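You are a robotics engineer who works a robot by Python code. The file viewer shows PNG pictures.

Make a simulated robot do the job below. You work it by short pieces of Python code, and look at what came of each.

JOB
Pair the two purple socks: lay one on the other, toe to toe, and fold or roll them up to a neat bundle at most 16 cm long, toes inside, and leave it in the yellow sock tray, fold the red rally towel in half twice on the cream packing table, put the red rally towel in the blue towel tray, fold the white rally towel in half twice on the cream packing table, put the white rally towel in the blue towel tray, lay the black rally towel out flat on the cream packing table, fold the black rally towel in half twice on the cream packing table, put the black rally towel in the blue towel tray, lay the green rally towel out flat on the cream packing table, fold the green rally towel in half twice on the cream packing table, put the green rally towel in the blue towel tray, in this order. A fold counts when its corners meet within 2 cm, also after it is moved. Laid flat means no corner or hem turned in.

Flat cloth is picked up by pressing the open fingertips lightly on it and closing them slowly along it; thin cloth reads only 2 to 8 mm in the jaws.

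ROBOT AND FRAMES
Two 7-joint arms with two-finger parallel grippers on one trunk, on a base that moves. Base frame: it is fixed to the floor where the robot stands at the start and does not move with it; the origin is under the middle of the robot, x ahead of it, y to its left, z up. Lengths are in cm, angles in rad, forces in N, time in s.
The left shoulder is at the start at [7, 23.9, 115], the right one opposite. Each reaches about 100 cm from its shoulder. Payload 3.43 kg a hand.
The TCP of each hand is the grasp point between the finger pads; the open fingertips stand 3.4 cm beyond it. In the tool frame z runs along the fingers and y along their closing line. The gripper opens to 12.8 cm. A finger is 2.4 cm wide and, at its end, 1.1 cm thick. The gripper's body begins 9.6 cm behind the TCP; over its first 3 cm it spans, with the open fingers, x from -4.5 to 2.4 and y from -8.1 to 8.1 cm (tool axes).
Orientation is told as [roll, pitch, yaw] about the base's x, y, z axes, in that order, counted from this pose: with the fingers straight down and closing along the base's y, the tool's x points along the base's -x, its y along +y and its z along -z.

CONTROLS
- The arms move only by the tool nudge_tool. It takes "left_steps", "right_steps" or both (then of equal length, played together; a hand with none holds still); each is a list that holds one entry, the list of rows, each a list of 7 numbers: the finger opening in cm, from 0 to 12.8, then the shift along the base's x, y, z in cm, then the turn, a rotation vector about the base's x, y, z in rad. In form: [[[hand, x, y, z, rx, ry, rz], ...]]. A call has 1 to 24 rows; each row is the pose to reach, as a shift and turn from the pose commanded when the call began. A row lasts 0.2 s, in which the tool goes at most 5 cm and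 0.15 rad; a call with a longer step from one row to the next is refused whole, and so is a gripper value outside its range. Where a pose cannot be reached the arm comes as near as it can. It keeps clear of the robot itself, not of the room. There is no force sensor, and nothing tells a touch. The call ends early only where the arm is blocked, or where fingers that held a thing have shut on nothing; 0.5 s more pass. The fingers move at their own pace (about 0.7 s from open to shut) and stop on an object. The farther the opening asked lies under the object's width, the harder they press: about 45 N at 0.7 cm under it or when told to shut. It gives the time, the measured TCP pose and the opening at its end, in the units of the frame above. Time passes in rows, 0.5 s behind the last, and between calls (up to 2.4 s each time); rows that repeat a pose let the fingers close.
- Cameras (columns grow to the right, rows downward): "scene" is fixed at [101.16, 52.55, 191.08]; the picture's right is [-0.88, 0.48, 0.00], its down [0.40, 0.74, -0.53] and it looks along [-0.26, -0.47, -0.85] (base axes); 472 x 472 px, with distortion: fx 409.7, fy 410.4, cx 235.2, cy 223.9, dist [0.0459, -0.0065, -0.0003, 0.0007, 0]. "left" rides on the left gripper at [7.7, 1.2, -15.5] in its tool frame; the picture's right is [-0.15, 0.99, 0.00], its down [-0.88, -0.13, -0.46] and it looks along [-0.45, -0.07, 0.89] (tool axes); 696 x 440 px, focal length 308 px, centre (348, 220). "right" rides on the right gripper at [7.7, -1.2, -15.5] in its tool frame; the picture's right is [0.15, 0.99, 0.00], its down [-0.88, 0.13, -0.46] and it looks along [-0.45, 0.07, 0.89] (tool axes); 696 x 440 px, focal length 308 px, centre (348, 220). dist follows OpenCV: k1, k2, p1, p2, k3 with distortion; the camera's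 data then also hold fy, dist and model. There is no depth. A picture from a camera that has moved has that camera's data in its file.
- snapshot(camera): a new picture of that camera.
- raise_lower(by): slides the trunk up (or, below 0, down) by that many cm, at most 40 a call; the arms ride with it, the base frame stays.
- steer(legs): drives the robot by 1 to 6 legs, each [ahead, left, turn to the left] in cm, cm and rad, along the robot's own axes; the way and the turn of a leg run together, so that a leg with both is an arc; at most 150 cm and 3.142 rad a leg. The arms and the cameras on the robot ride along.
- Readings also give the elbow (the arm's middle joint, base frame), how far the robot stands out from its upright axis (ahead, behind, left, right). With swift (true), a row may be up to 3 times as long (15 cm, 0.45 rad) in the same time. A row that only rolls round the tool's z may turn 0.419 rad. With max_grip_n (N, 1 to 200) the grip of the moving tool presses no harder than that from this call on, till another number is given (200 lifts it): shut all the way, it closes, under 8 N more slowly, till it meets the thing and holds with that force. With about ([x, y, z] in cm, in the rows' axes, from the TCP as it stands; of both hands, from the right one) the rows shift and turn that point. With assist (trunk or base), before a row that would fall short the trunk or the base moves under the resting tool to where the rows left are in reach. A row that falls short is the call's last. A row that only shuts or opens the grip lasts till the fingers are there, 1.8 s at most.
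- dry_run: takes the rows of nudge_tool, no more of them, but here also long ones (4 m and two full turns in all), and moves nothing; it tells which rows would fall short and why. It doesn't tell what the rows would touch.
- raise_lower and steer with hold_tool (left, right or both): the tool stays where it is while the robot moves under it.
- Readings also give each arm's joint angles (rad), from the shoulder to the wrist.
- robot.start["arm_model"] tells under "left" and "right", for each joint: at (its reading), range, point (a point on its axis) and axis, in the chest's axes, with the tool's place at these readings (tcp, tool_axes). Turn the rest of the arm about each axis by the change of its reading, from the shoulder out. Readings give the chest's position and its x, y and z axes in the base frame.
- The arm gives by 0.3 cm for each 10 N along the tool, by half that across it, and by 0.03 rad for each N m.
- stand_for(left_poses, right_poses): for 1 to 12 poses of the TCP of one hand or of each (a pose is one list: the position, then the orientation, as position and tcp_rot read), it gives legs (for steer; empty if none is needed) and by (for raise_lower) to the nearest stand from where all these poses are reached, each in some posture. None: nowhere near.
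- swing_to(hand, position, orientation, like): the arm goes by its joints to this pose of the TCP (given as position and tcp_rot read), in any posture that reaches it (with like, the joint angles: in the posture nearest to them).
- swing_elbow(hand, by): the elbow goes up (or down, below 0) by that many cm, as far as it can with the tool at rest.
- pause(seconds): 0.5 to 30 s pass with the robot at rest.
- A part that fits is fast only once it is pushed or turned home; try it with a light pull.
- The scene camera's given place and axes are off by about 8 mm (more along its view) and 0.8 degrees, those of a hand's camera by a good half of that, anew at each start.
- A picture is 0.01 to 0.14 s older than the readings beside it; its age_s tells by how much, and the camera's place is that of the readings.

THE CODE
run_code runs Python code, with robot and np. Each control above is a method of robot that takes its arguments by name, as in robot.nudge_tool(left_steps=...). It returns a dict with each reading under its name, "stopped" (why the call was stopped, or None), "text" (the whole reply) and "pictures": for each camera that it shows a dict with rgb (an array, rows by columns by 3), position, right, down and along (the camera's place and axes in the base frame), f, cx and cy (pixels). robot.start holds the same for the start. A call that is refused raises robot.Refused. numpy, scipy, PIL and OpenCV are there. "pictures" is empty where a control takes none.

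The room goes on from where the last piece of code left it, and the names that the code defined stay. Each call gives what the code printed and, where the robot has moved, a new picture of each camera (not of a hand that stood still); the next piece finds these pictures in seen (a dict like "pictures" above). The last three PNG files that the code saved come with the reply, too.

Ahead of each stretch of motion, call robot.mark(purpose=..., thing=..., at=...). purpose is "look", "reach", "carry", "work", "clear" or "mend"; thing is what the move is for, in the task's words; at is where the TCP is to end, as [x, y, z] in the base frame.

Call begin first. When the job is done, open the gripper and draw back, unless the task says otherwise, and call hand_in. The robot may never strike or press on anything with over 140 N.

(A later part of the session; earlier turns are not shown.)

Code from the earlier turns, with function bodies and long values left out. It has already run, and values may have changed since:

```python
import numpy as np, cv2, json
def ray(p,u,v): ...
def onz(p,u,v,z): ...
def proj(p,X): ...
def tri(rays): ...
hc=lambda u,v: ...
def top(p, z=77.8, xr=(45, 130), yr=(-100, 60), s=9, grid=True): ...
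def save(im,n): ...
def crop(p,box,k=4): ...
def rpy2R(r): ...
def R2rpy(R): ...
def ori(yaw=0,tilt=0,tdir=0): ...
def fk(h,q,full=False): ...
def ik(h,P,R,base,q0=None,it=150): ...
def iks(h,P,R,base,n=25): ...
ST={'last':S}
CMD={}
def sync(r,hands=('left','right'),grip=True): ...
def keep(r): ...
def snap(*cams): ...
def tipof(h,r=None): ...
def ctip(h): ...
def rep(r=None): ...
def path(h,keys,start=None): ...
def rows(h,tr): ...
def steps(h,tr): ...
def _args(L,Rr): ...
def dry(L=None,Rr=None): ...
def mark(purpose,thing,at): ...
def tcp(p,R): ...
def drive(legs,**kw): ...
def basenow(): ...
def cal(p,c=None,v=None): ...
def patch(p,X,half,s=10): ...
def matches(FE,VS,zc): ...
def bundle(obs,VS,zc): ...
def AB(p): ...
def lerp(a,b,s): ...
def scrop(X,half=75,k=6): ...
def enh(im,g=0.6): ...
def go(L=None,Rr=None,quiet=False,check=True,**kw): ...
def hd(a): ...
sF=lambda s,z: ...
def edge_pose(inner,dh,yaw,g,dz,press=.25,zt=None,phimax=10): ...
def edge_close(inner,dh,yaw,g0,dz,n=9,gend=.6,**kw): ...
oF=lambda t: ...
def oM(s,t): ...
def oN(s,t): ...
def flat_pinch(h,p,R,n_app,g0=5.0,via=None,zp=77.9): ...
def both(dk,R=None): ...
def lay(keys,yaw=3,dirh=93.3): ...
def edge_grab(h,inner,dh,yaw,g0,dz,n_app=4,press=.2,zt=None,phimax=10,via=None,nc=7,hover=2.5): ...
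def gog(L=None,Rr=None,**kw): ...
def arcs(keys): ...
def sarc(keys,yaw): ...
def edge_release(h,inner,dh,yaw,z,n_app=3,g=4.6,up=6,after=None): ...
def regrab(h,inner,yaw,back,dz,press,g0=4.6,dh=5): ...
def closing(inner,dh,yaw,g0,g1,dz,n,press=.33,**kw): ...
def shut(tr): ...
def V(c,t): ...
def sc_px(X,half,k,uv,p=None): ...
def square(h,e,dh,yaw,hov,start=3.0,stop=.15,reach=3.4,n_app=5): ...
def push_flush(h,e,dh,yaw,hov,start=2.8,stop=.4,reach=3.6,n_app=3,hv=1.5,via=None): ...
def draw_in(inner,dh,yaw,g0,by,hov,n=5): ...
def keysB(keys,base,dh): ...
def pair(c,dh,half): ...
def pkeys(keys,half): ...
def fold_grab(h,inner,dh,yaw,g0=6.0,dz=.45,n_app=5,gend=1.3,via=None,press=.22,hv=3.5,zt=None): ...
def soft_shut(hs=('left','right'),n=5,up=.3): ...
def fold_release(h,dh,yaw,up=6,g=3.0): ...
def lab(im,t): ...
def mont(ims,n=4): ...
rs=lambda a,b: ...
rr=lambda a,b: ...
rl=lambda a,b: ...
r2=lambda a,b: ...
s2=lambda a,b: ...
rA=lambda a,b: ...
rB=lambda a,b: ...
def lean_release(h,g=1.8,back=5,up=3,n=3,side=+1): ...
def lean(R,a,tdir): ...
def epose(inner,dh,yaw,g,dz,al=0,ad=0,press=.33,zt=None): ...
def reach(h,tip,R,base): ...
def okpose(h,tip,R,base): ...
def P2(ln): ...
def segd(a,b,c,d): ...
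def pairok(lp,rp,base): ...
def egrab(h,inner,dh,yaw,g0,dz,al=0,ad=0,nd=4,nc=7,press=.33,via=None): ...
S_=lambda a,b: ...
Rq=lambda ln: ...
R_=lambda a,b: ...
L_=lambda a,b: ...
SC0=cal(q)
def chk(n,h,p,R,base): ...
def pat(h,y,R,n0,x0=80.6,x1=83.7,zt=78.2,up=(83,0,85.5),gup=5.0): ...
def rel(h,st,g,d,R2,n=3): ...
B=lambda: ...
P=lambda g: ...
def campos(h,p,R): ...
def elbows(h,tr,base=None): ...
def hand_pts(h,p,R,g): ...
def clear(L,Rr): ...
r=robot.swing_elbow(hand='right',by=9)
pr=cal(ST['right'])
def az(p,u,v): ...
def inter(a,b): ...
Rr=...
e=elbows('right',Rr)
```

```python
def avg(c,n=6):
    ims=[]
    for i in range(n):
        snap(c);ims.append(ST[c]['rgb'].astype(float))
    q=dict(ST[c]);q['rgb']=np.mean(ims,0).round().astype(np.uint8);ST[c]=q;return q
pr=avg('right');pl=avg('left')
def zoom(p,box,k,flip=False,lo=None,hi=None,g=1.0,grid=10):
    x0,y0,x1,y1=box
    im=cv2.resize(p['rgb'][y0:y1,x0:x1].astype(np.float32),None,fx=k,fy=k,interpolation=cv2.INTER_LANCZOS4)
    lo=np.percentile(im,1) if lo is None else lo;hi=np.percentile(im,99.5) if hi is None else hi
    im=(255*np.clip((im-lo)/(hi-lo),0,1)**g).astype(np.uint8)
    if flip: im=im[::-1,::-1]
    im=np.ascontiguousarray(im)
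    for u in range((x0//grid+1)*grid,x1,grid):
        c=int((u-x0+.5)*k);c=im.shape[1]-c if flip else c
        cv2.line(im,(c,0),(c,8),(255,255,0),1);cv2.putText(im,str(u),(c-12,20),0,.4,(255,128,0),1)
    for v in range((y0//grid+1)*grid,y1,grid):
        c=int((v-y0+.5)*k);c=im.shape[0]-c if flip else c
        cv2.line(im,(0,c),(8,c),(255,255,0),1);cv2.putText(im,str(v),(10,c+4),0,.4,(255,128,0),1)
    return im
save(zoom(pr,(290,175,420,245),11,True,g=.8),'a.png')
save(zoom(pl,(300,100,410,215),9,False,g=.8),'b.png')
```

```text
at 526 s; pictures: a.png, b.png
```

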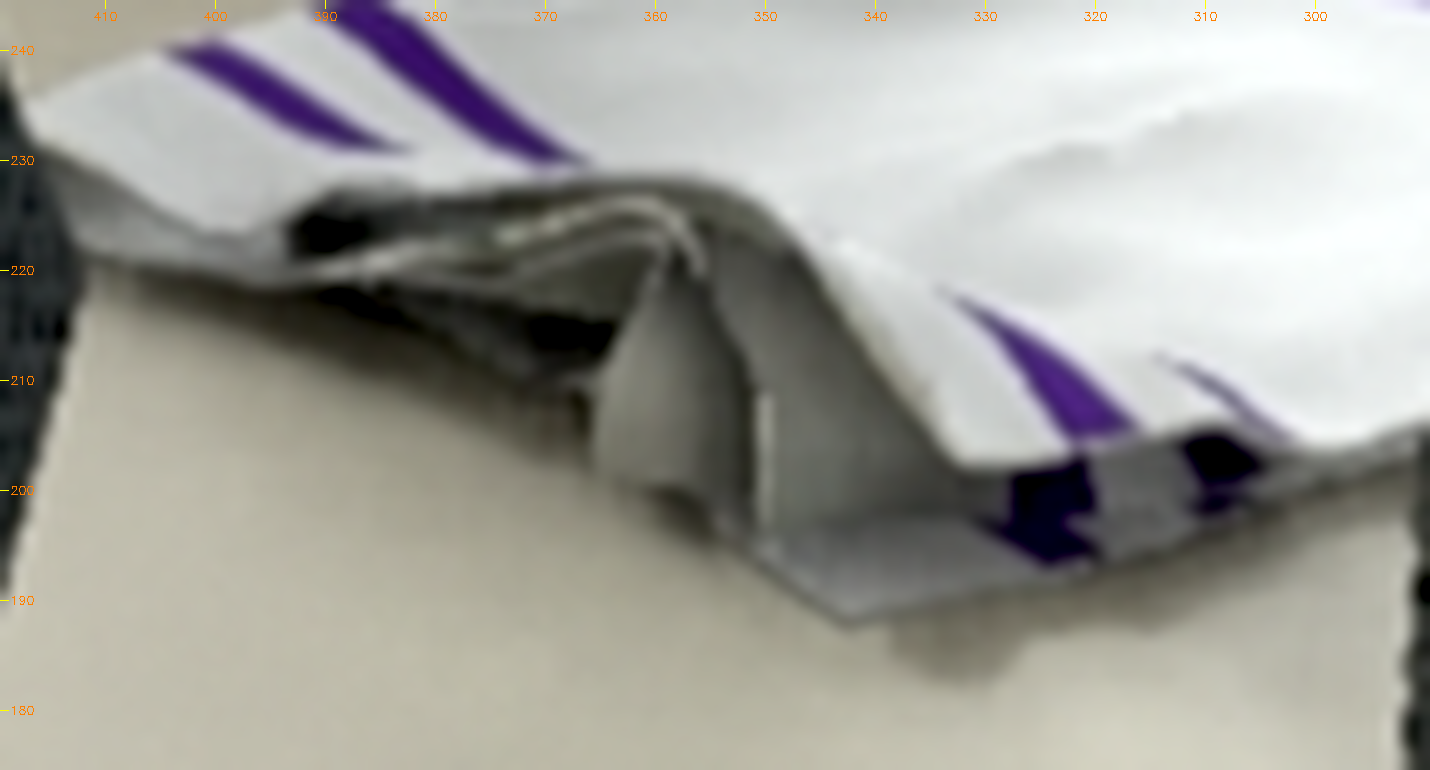

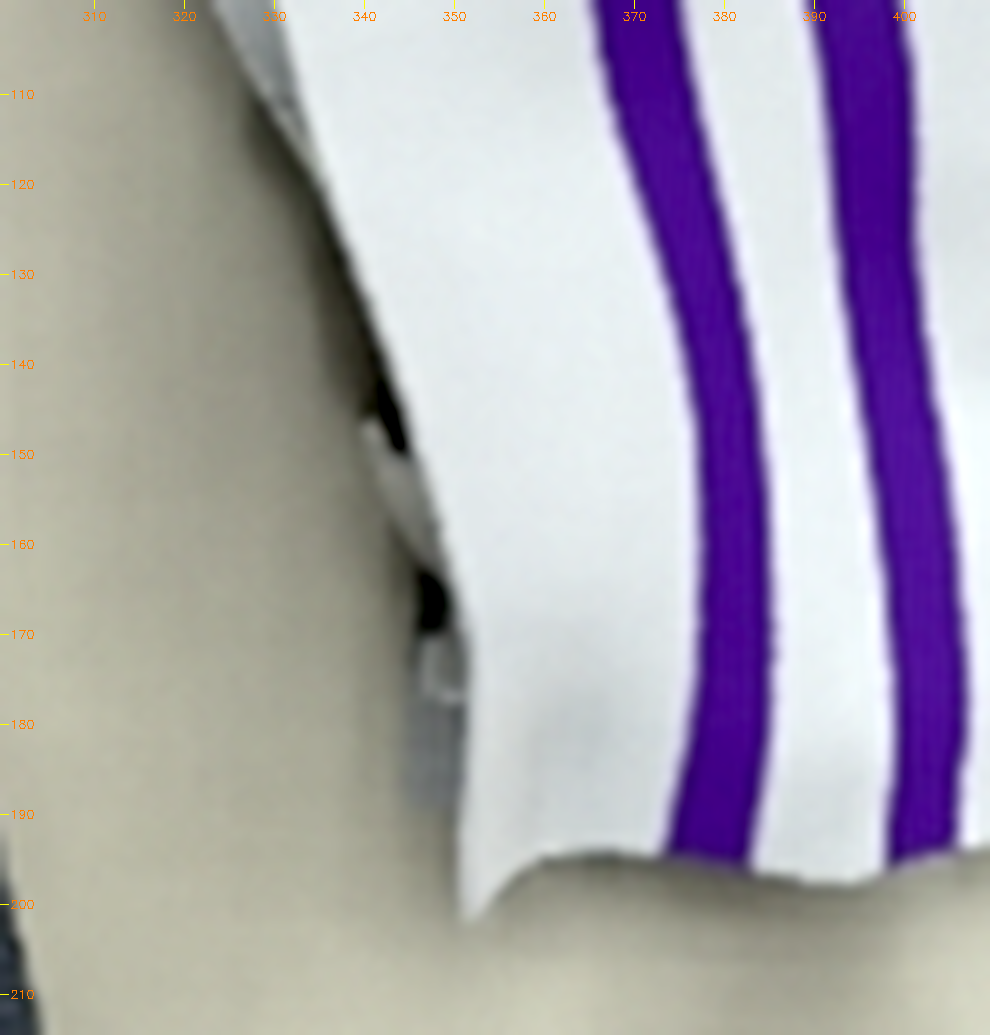

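```python
cl,cr=cal(pl),cal(pr)
for n,a,b in (('C1',(351,202),(332,202)),('C2',(345,189),(342,188)),('C4',(347,177),(350,195)),('C3',(340,146),(365,201)),('arch',(351,170),(356,228))):
    X,e=tri([ray(cl,*a),ray(cr,*b)]);print(n,X.round(2),e)
for uv in ((358,223),(380,222),(395,219),(390,227),(375,210),(366,208)):
    o,d=ray(cr,*uv);t=(-52-o[1])/d[1];print(uv,(o+t*d).round(2))
```

```text
C1 [ 85.42 -51.97  80.14] [0.06, 0.06]
C2 [ 84.81 -52.35  78.51] [0.13, 0.13]
C4 [ 83.63 -52.14  78.7 ] [0.27, 0.27]
C3 [ 81.23 -52.19  78.31] [0.1, 0.1]
arch [ 82.14 -51.82  81.6 ] [0.32, 0.32]
(358, 223) [ 81.66 -52.    80.89]
(380, 222) [ 78.23 -52.    79.52]
(395, 219) [ 75.54 -52.    78.16]
(390, 227) [ 76.42 -52.    79.47]
(375, 210) [ 79.19 -52.    78.47]
(366, 208) [ 80.64 -52.    78.82]
at 526 s; pictures: none, as the robot has not moved
```

```python
def lowfinger(E,R,g):
    y=R[:,1]*(1 if R[2,1]>0 else -1)
    return np.array(E,float)+y*(g/2+.55)
for yaw,t,td in ((180,58,90),(178,58,95),(185,58,100),(10,58,100),(0,58,90),(20,58,110)):
    R=ori(yaw,t,td);p=lowfinger((80,-51,79),R,8)
    q,e,el=ik('right',tcp(p,R),R,B(),q0=ST['last']['right_joint angles'] if yaw>90 else [1.5,.8,-1.7,1.6,2,-.8,.3],it=400)
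    H=hand_pts('right',p,R,8)
    print(yaw,t,td,round(e,2),q.round(2),el.round(1),'cam',campos('right',p,R).round(1),'low body',H[:20][np.argmin(H[:20,2])].round(1),'xtilt',R[2,0].round(2))
```

```text
180 58 90 0.0 [ 1.1   1.05 -1.42  1.87  2.22 -0.78 -2.8 ] [ 55.1 -93.7 104. ] cam [ 87.7 -64.   93.9] low body [ 75.5 -63.9  82.9] xtilt -0.0
178 58 95 0.0 [ 1.12  1.01 -1.42  1.79  2.27 -0.89 -2.77] [ 56.6 -92.7 103.8] cam [ 89.5 -63.7  93.1] low body [ 83.1 -63.8  82.7] xtilt -0.1
185 58 100 0.0 [ 1.12  0.97 -1.41  1.74  2.29 -0.98 -2.86] [ 57.6 -91.9 103.4] cam [ 90.4 -62.7  93.3] low body [ 84.3 -63.5  82.7] xtilt -0.07
10 58 100 0.02 [ 1.25  0.99 -1.6   1.75  2.4  -0.91  0.11] [ 58.3 -92.2 106.3] cam [ 74.9 -66.4  91.9] low body [ 86.7 -62.9  82.9] xtilt 0.0
0 58 90 0.02 [ 1.24  1.05 -1.62  1.87  2.33 -0.71  0.26] [ 56.  -93.8 106.7] cam [ 72.3 -65.3  91.9] low body [ 84.5 -63.9  82.9] xtilt -0.0
20 58 110 0.0 [ 1.27  0.91 -1.6   1.64  2.43 -1.1  -0.  ] [ 60.7 -90.2 106. ] cam [ 77.6 -67.   91.9] low body [ 88.6 -61.6  82.9] xtilt -0.0
at 526 s; pictures: none, as the robot has not moved
```

```python
RS=ori(35,58,125);GS=10
def corner_tip(C,R=RS,g=GS):
    # C: xy of the finger's leading (+x side) upper front corner, z of the end face's middle
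    w=R[:,0]*(1 if R[0,0]>0 else -1);y=R[:,1]*(1 if R[2,1]>0 else -1)
    E=np.array(C,float)-1.2*w-np.r_[.55*y[:2],0]
    return lowfinger(E,R,g)
pA=corner_tip((80.6,-53.6,79.15))
mark('mend','white rally towel',tcp(pA,RS))
L=path('left',[(6,(84,-45,92),ori(0),7),(10,(85,-40,95),ori(0,0,0),7)])
Rr=path('right',[(5,(88,-58,86),ori(105,44,128),9),(7,pA+[1.5,-2,2.5],ori(45,55,125),10),(4,pA,RS,10)])
print(steps('right',Rr),elbows('right',Rr),clear(L,Rr))
print([hand_pts('right',*t)[8+12:][np.argmin(hand_pts('right',*t)[20:,2])].round(0).tolist() for t in Rr[::3]])
print([hand_pts('right',*t)[:20][np.argmin(hand_pts('right',*t)[:20,2])].round(0).tolist() for t in Rr[::3]])
```

```text
(np.float64(1.62), 0.149) [(-82, 111, 0.0), (-82, 112, 0.0), (-83, 112, 0.0), (-83, 112, 0.0), (-84, 112, 0.0), (-84, 112, 0.0), (-84, 113, 0.0), (-85, 113, 0.0), (-86, 113, 0.0), (-87, 113, 0.0), (-87, 113, 0.0), (-88, 114, 0.0), (-88, 113, 0.0), (-88, 113, 0.0), (-88, 113, 0.0), (-87, 112, 0.0)] [6.5, 7.6, 8.6, 9.5, 10.4, 10.6, 10.5, 10.5, 10.3, 10.1, 10.1, 10.4, 10.8, 11.2, 11.1, 10.9]
[[93.0, -56.0, 84.0], [93.0, -56.0, 85.0], [91.0, -56.0, 84.0], [85.0, -56.0, 82.0], [82.0, -56.0, 81.0], [80.0, -55.0, 79.0]]
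[[102.0, -62.0, 92.0], [102.0, -64.0, 92.0], [99.0, -65.0, 90.0], [92.0, -67.0, 88.0], [87.0, -67.0, 87.0], [91.0, -62.0, 84.0]]
at 526 s; pictures: none, as the robot has not moved
```

```python
go(L,Rr)
pr=avg('right',4);pl=avg('left',4)
save(zoom(pr,(200,100,460,280),5,False,g=.8,grid=20),'a.png')
save(enh(top(cal(pl),78.7,xr=(70,92),yr=(-60,-40),s=36),.8),'b.png')
```

```text
t 529.5 stopped None base [26.59, -34.47, 0.0] chest z 114.29
  left tip [ 84.97 -39.91  95.04] err [-0.05  0.08  0.04] [ 0.002 -0.005  0.   ] grip 6.99 q [ 1.87  0.14 -1.77  1.57  1.86 -1.42  1.38] elb [74.7, -7.6, 126.4]
  right tip [ 78.06 -52.02  83.85] err [-0.04  0.1   0.  ] [-0.002 -0.004  0.002] grip 10.02 q [ 1.46  0.84 -1.83  1.51  2.57 -1.32 -0.26] elb [64.3, -88.2, 110.1]
at 529 s; pictures: scene, right, left, a.png, b.png
```

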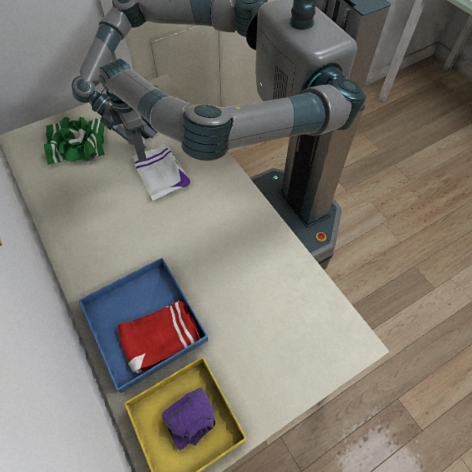

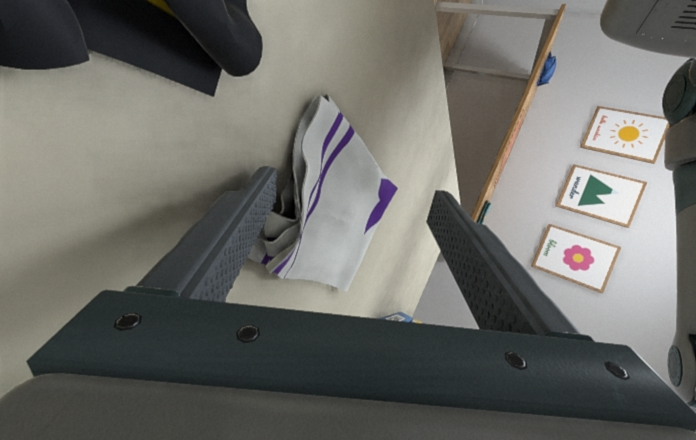

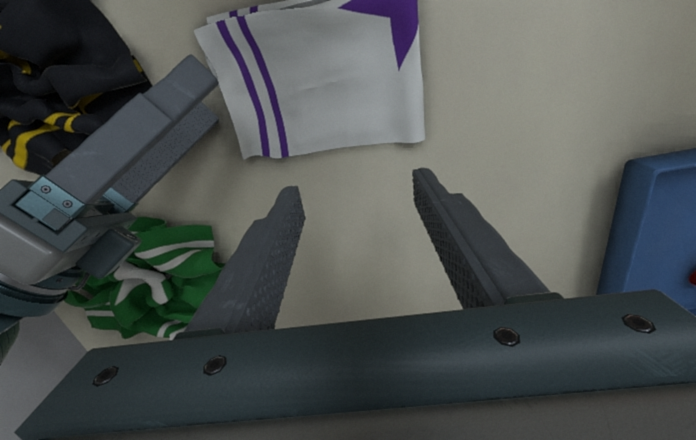

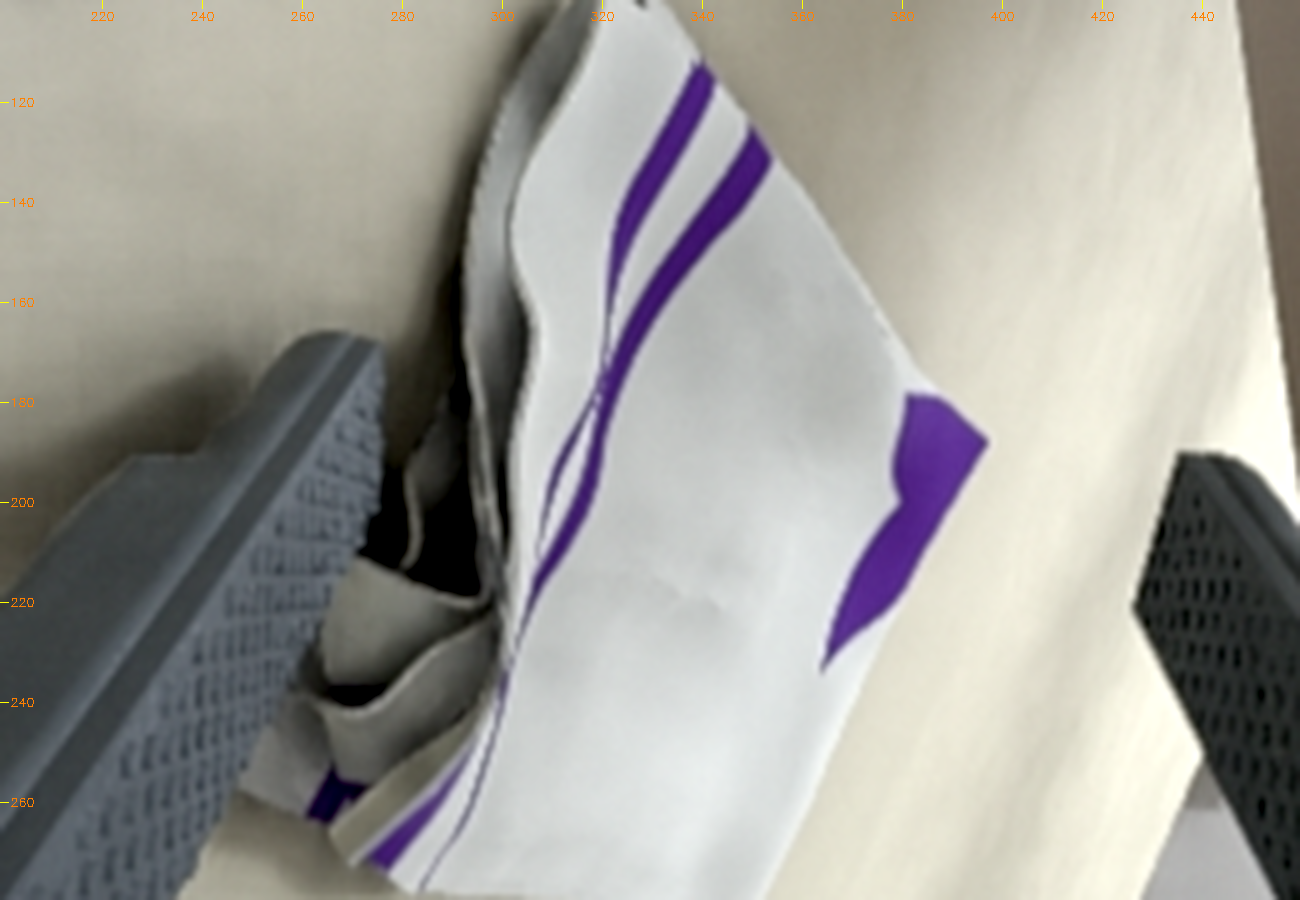

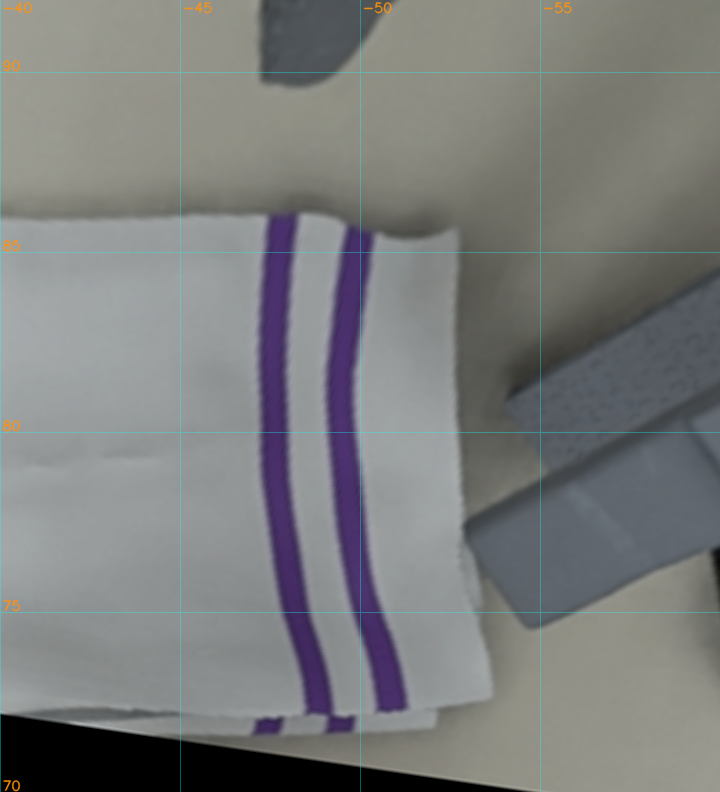

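```python
cr2=cal(pr)
for n,a,b in (('C3',(270,211),(365,201)),('C4',(264,240),(350,195)),('apex3',(297,220),(359,223)),('C3 base',(266,234),(353,197)),('lip',(281,213),(365,209)),('lip2',(281,195),(375,211)),('C1',(268,269),(332,202))):
    X,e=tri([ray(cr2,*a),ray(cr,*b)]);print(n,X.round(2),e)
for C in ((80.6,-53.6,79.6),(80.7,-52,79.5),(81.3,-51.3,79.5),(83,-50.9,79.5)):print(C,proj(cr2,C).round())
save(zoom(pr,(240,150,330,280),10,False,g=.55,grid=10),'a.png')
```

```text
C3 [ 81.46 -52.4   78.66] [0.21, 0.21]
C4 [ 83.49 -52.15  78.93] [0.35, 0.35]
apex3 [ 81.24 -51.69  80.73] [0.07, 0.07]
C3 base [ 83.05 -52.16  78.92] [0.31, 0.31]
lip [ 81.26 -52.29  79.48] [0.23, 0.23]
lip2 [ 80.14 -52.74  79.27] [0.13, 0.13]
C1 [ 85.19 -51.66  80.15] [0.21, 0.21]
(80.6, -53.6, 79.6) [273. 198.]
(80.7, -52, 79.5) [284. 206.]
(81.3, -51.3, 79.5) [285. 216.]
(83, -50.9, 79.5) [278. 238.]
at 529 s; pictures: a.png
```

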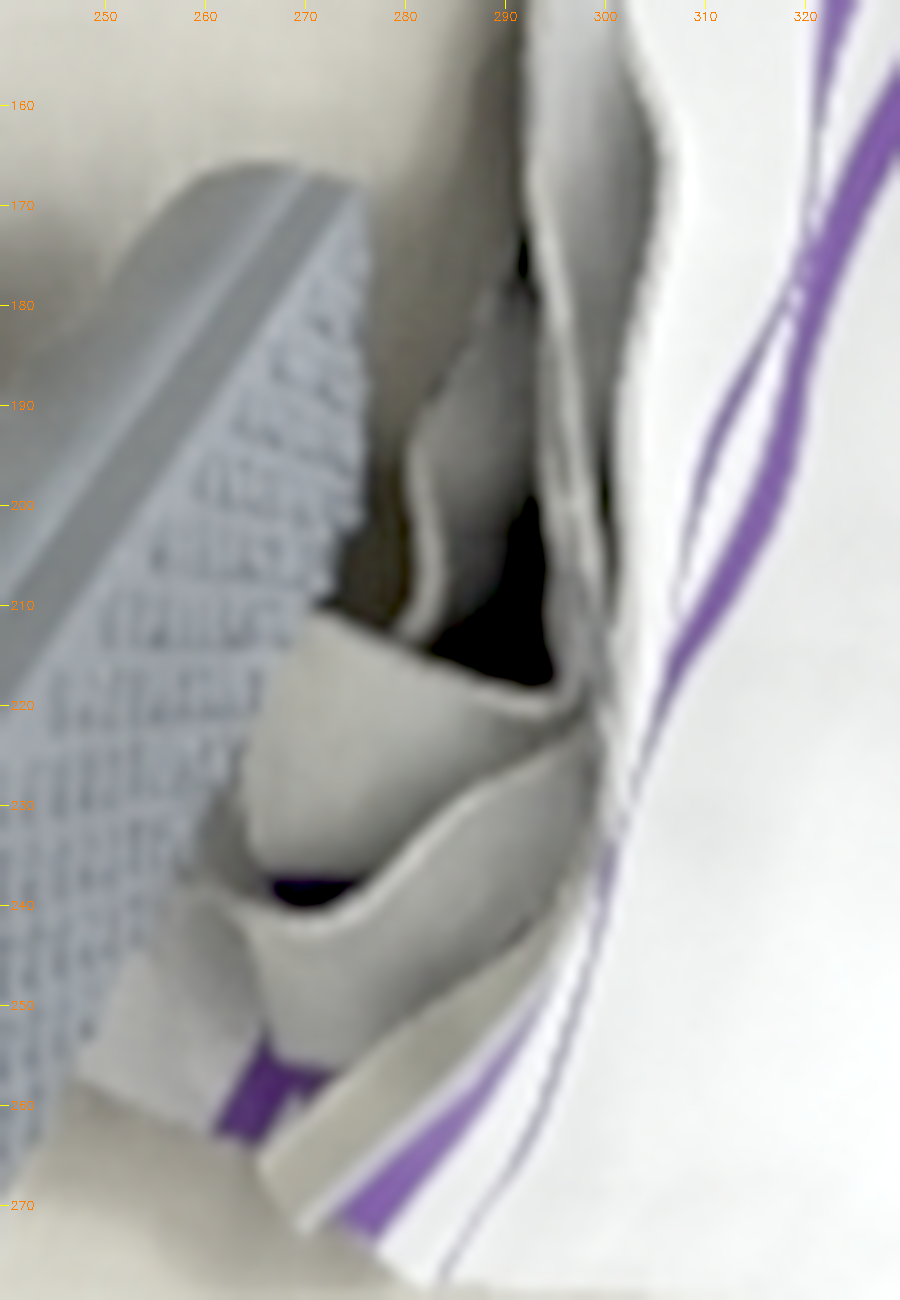

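```python
ks=[(3,(80.5,-52.3,78.92)),(2,(80.5,-51.35,78.95)),(2,(80.4,-50.8,79.55)),(2,(80.2,-50.1,80.6)),(3,(80.2,-49.6,81.8))]
mark('mend','white rally towel',tcp(corner_tip(ks[-1][1]),RS))
Rr=path('right',[(n,corner_tip(C),None,None) for n,C in ks])
go(None,Rr)
pr=avg('right',4);pl=avg('left',4)
save(zoom(pr,(170,100,400,300),5,False,g=.8,grid=20),'a.png')
save(enh(top(cal(pl),78.7,xr=(70,92),yr=(-60,-40),s=36),.8),'b.png')
```

```text
t 532.4 stopped None base [26.59, -34.47, 0.0] chest z 114.45
  left tip [ 85.02 -39.95  95.07] err [0.   0.04 0.07] [ 0.002 -0.005  0.002] grip 6.99 q [ 1.87  0.14 -1.77  1.57  1.86 -1.42  1.38] elb [74.7, -7.6, 126.5]
  right tip [ 77.66 -48.07  86.47] err [-0.04  0.06 -0.03] [-0.002 -0.004  0.003] grip 10.02 q [ 1.49  0.81 -1.81  1.58  2.57 -1.27 -0.17] elb [65.4, -87.1, 111.2]
at 532 s; pictures: scene, right, a.png, b.png
```

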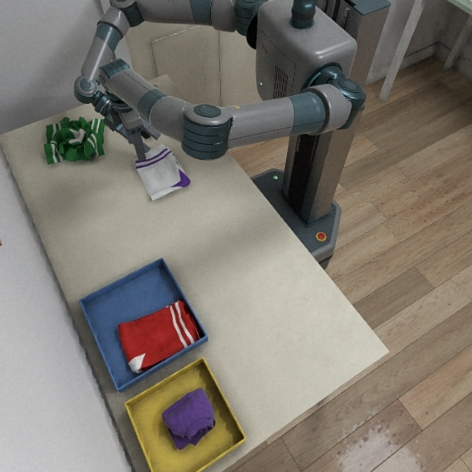

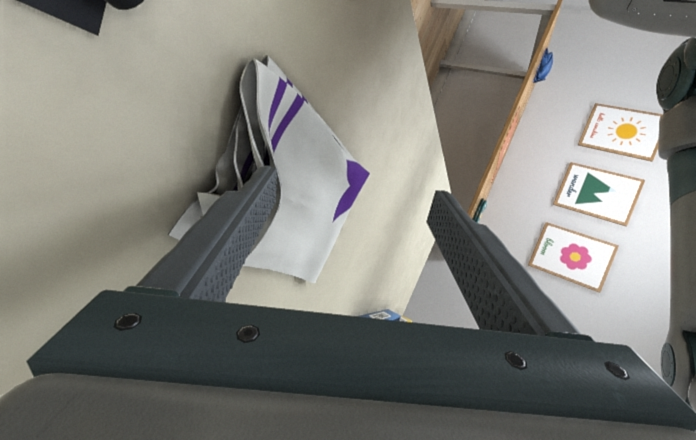

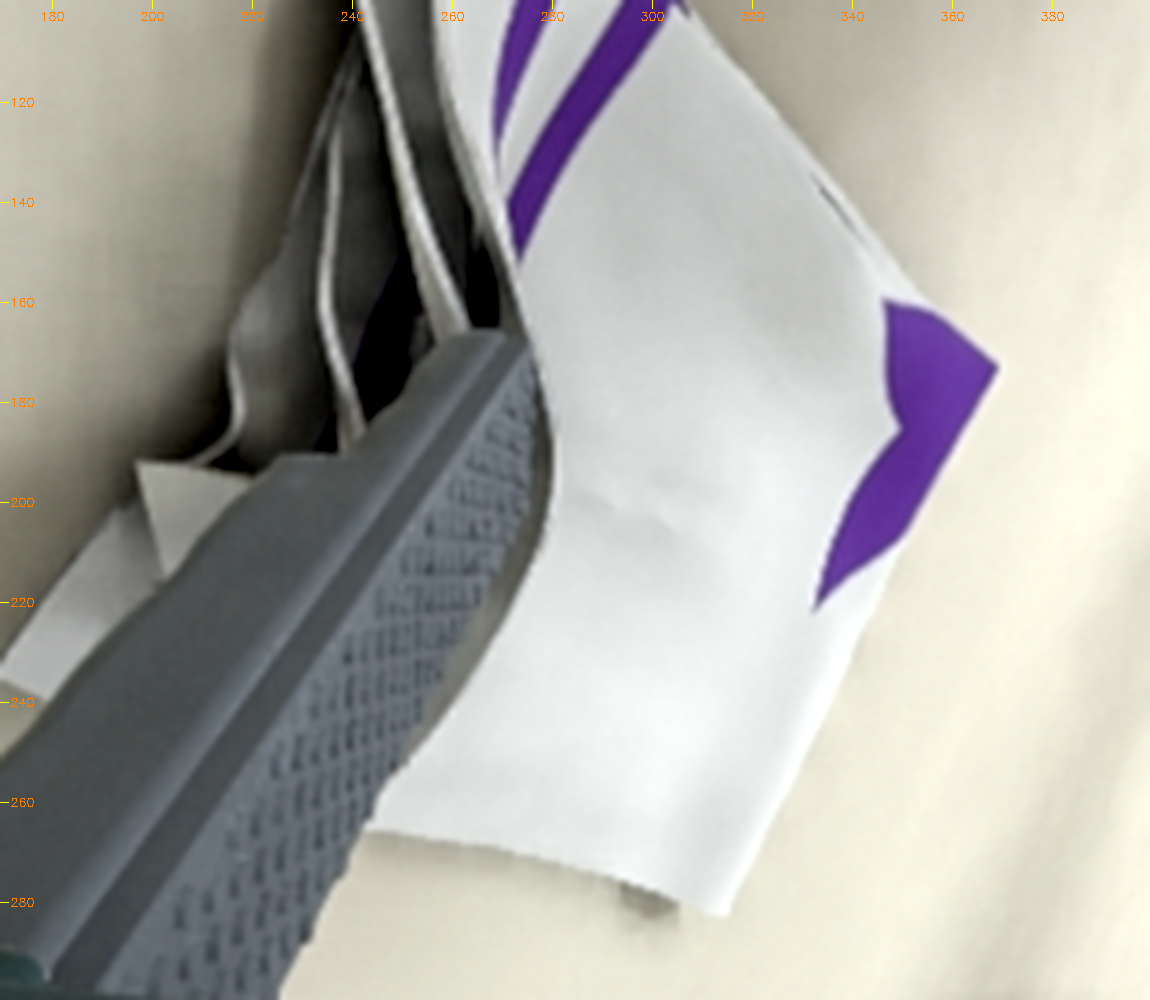

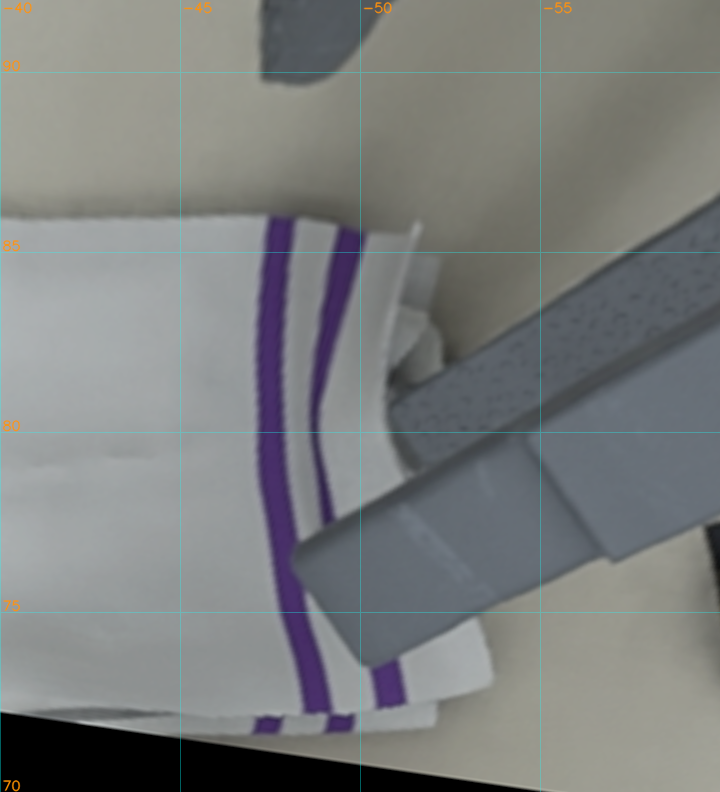

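```python
ks=[(3,(80.3,-51.3,80.9)),(3,(80.4,-52.9,79.7)),(2,(80.4,-52.7,79.05)),(3,(80.3,-51.0,79.05)),(3,(80.0,-49.9,79.15))]
mark('mend','white rally towel',tcp(corner_tip(ks[-1][1]),RS))
Rr=path('right',[(n,corner_tip(C),None,None) for n,C in ks])
go(None,Rr)
pr=avg('right',4);pl=avg('left',4)
save(zoom(pr,(200,100,400,300),5,False,g=.8,grid=20),'a.png')
save(enh(top(cal(pl),78.7,xr=(70,92),yr=(-60,-40),s=36),.8),'b.png')
```

```text
t 535.6 stopped None base [26.59, -34.47, 0.0] chest z 114.17
  left tip [ 85.01 -39.95  95.04] err [-0.01  0.04  0.04] [ 0.002 -0.005  0.   ] grip 6.99 q [ 1.87  0.14 -1.77  1.57  1.86 -1.42  1.38] elb [74.7, -7.6, 126.4]
  right tip [ 77.47 -48.38  83.86] err [-0.03  0.05  0.02] [-0.003 -0.005  0.003] grip 10.02 q [ 1.46  0.8  -1.82  1.56  2.56 -1.26 -0.2 ] elb [65.3, -87.0, 109.8]
at 536 s; pictures: scene, right, a.png, b.png
```

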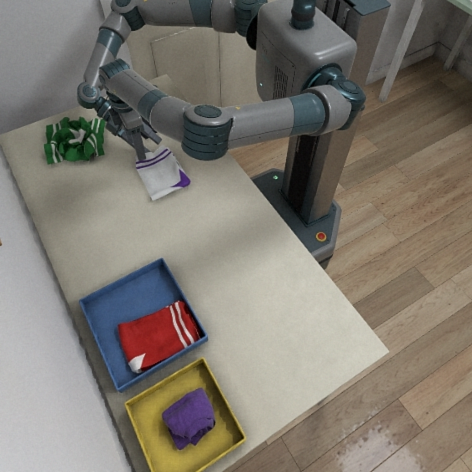

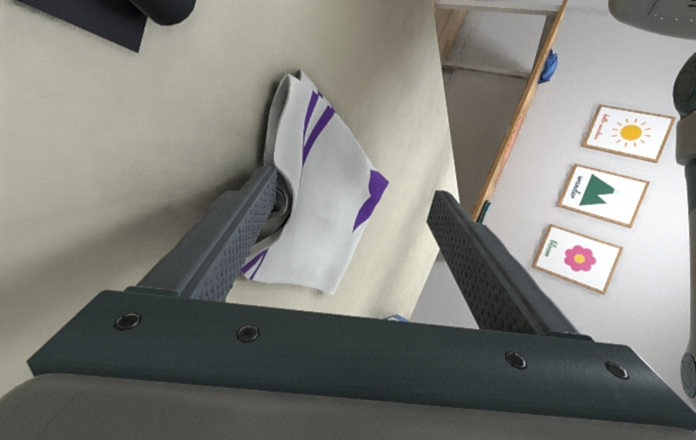

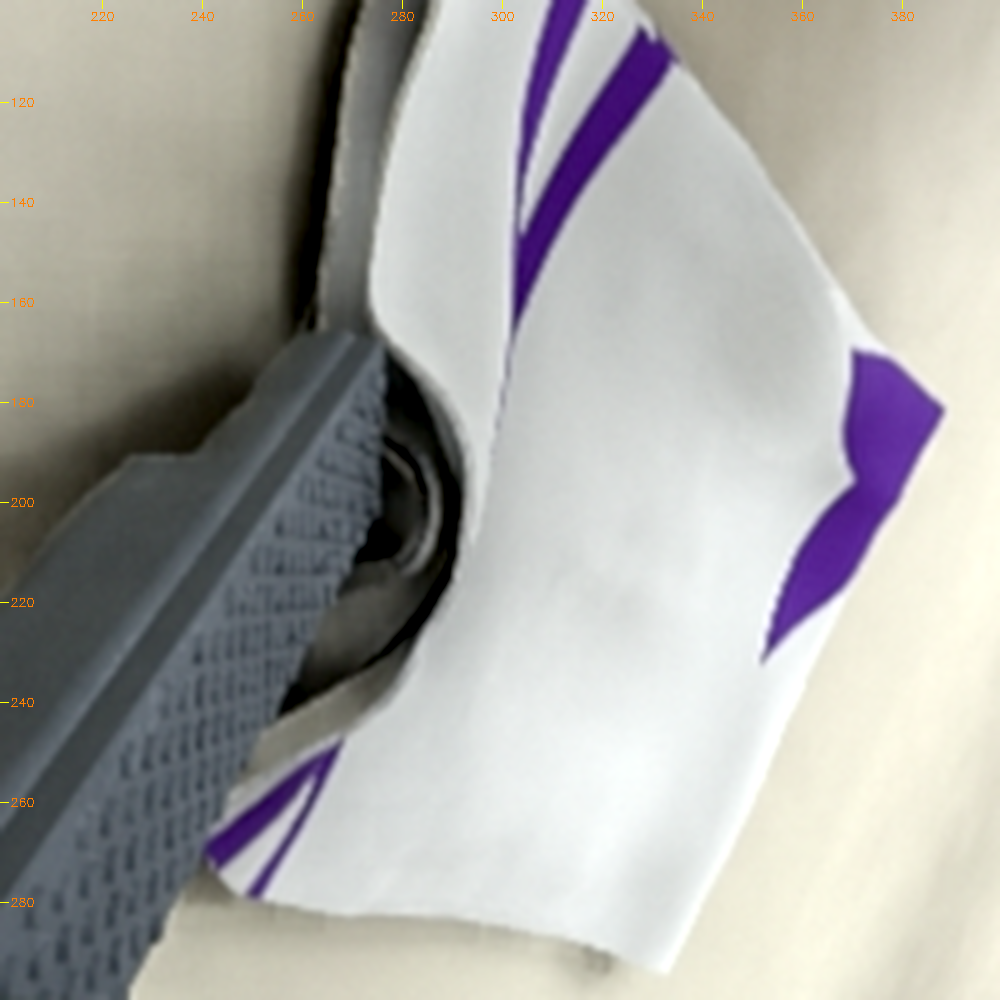

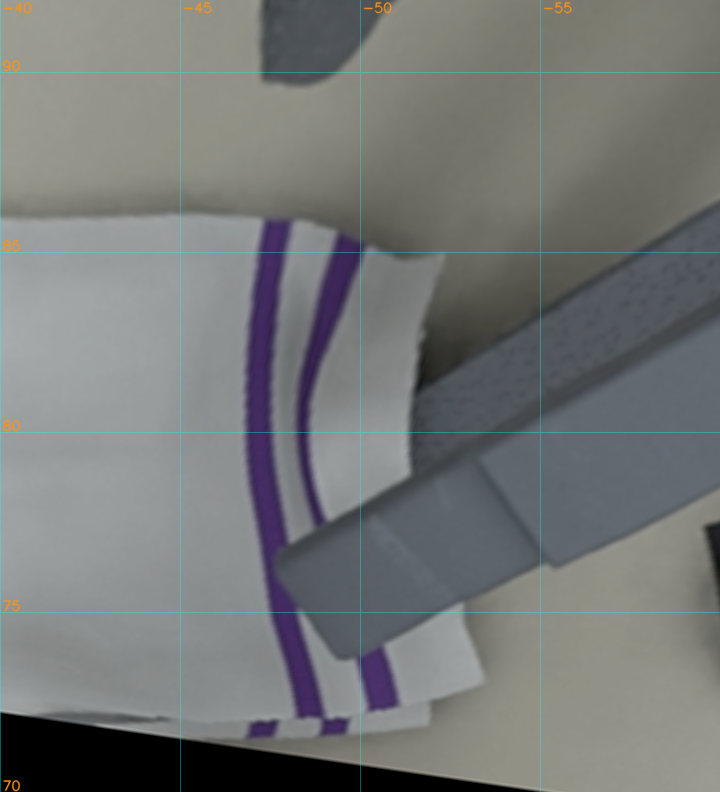

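```python
mark('mend','white rally towel',(85,-57,85))
Rr=path('right',[(4,corner_tip((80.6,-53.2,79.3)),None,None),(4,corner_tip((84,-56.5,80.3)),None,None)])
print(elbows('right',Rr))
go(None,Rr)
pr=avg('right',4);pl=avg('left',4)
save(zoom(pr,(230,80,400,260),6,False,g=.8,grid=10),'a.png')
save(enh(top(cal(pl),78.7,xr=(70,92),yr=(-60,-40),s=36),.8),'b.png')
```

```text
[(-87, 110, 0.0), (-87, 110, 0.0), (-88, 110, 0.0), (-88, 110, 0.0), (-88, 110, 0.0), (-88, 110, 0.0), (-87, 110, 0.0), (-87, 110, 0.0)]
t 537.8 stopped None base [26.59, -34.47, 0.0] chest z 114.33
  left tip [ 85.02 -39.96  95.04] err [0.   0.03 0.04] [ 0.002 -0.005  0.002] grip 6.99 q [ 1.87  0.14 -1.77  1.57  1.86 -1.42  1.38] elb [74.7, -7.6, 126.4]
  right tip [ 81.53 -55.    85.  ] err [0.03 0.03 0.  ] [-0.002 -0.004  0.003] grip 10.02 q [ 1.44  0.82 -1.75  1.35  2.55 -1.47 -0.29] elb [64.9, -87.4, 109.5]
at 538 s; pictures: scene, right, a.png, b.png
```

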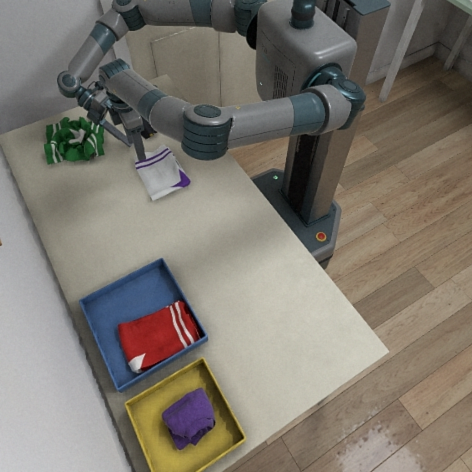

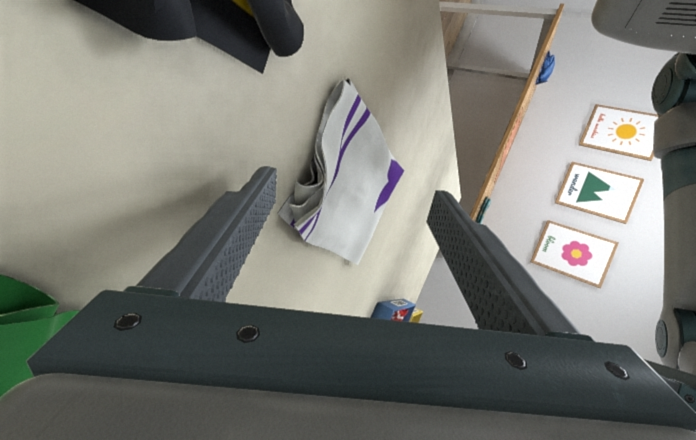

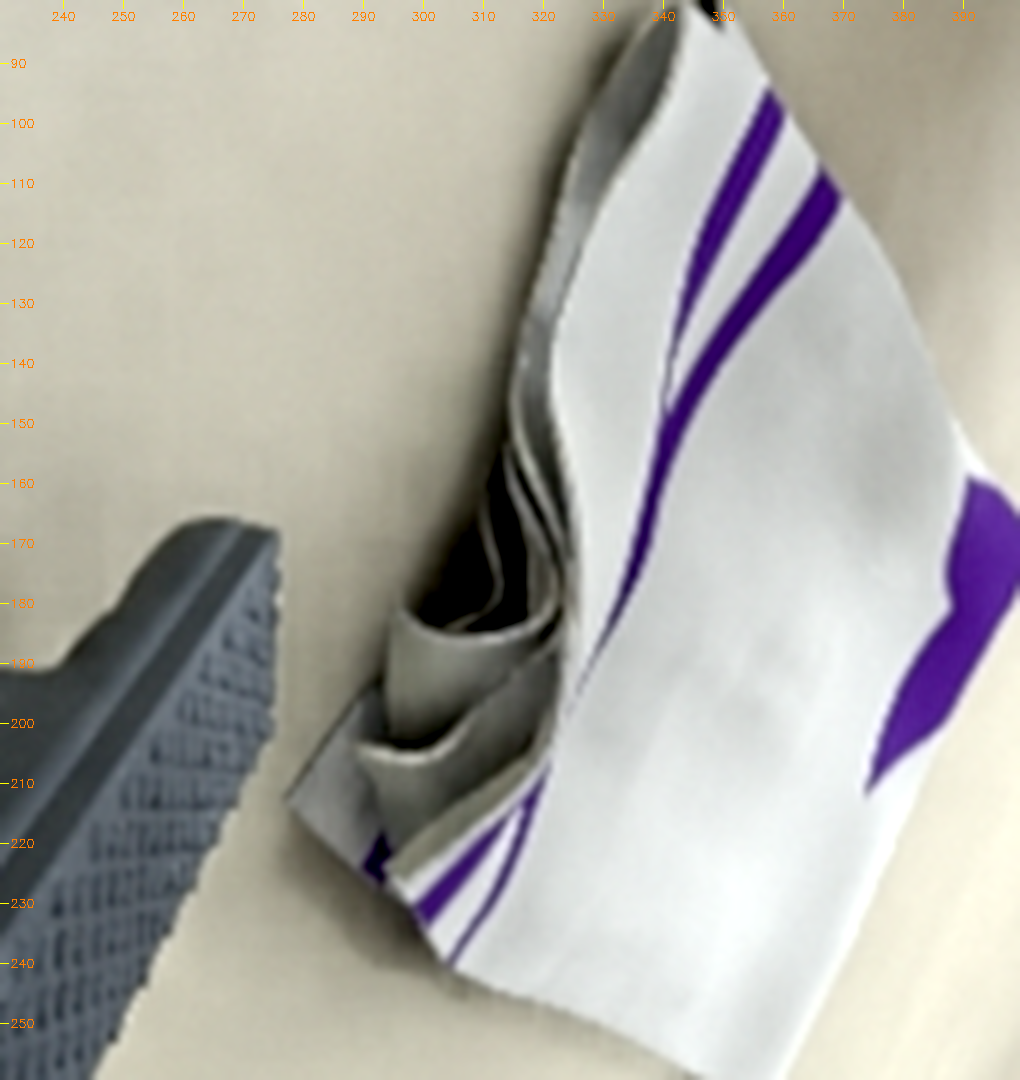

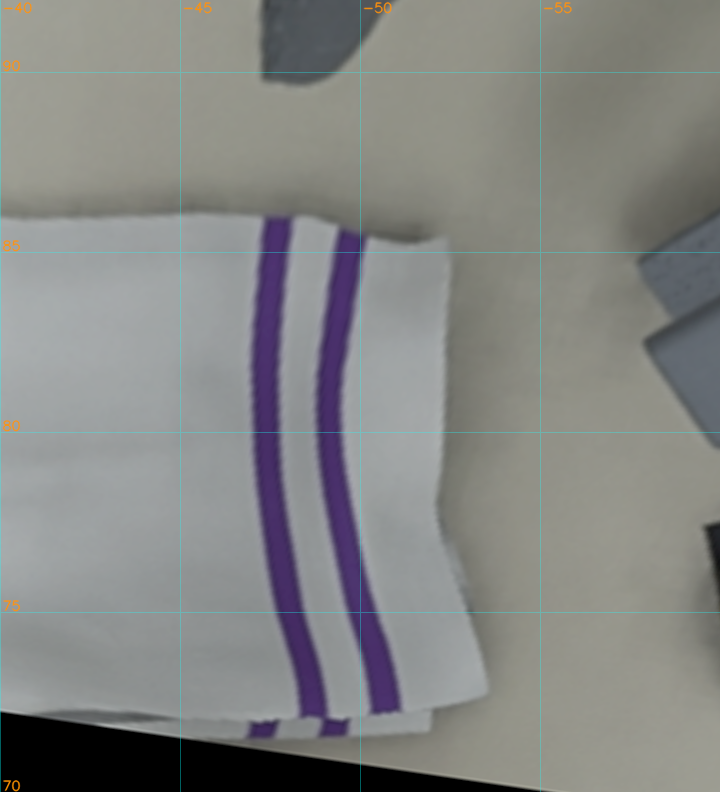

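```python
P=lambda g:epose((79.0,-48.4),90,0,g,.36,press=.22)
p0,R0,_=P(6.0)
mark('mend','white rally towel',(79,-49.5,81.5))
Rr=path('right',[(5,(87,-59,86),ori(62,50,127),9),(10,(89.6,-58.9,83),ori(130,40,130),8),(3,None,None,None)])
L=path('left',[(6,(82,-44,92),ori(0),6.5),(7,p0+[0,0,4],R0,6.0),(5,p0,None,None)])
print(steps('right',Rr),steps('left',L),clear(L,Rr),elbows('right',Rr))
go(L,Rr,quiet=True)
go([P(g) for g in np.linspace(6,2.2,7)[1:]],None,max_grip_n=35)
pr=avg('right',4);pl=avg('left',4)
save(zoom(pr,(290,170,430,255),10,True,g=.8),'a.png')
save(zoom(pl,(260,30,460,290),4,False,g=.8,grid=20),'b.png')
```

```text
(np.float64(1.78), 0.118) (np.float64(2.27), 0.007) [11.1, 11.2, 11.4, 11.4, 11.2, 10.9, 10.3, 9.3, 8.4, 7.6, 7.2, 6.9, 7.0, 7.6, 7.9, 8.0, 7.6, 7.2] [(-86, 109, 0.0), (-86, 110, 0.0), (-85, 110, 0.0), (-85, 110, 0.0), (-84, 110, 0.0), (-84, 110, 0.0), (-83, 110, 0.0), (-83, 110, 0.0), (-82, 109, 0.0), (-82, 109, 0.0), (-82, 109, 0.0), (-82, 109, 0.0), (-82, 109, 0.0), (-82, 108, 0.0), (-82, 108, 0.0), (-82, 108, 0.0), (-82, 108, 0.0), (-82, 108, 0.0)]
t 543.4 stopped None base [26.59, -34.47, 0.0] chest z 114.32
  left tip [ 79.02 -49.6   78.24] err [ 0.02 -0.07  0.22] [-0.01  -0.     0.002] grip 2.04 q [ 1.66 -0.16 -1.94  1.45  1.71 -1.3   1.57] elb [75.3, -20.5, 117.0]
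  right tip [ 89.58 -58.86  82.99] err [-0.01  0.03 -0.01] [ 0.     0.002 -0.001] grip 8.04 q [ 1.4   0.68 -1.52  1.1   2.14 -1.65 -1.86] elb [68.5, -82.7, 108.3]
at 543 s; pictures: scene, right, left, a.png, b.png
```

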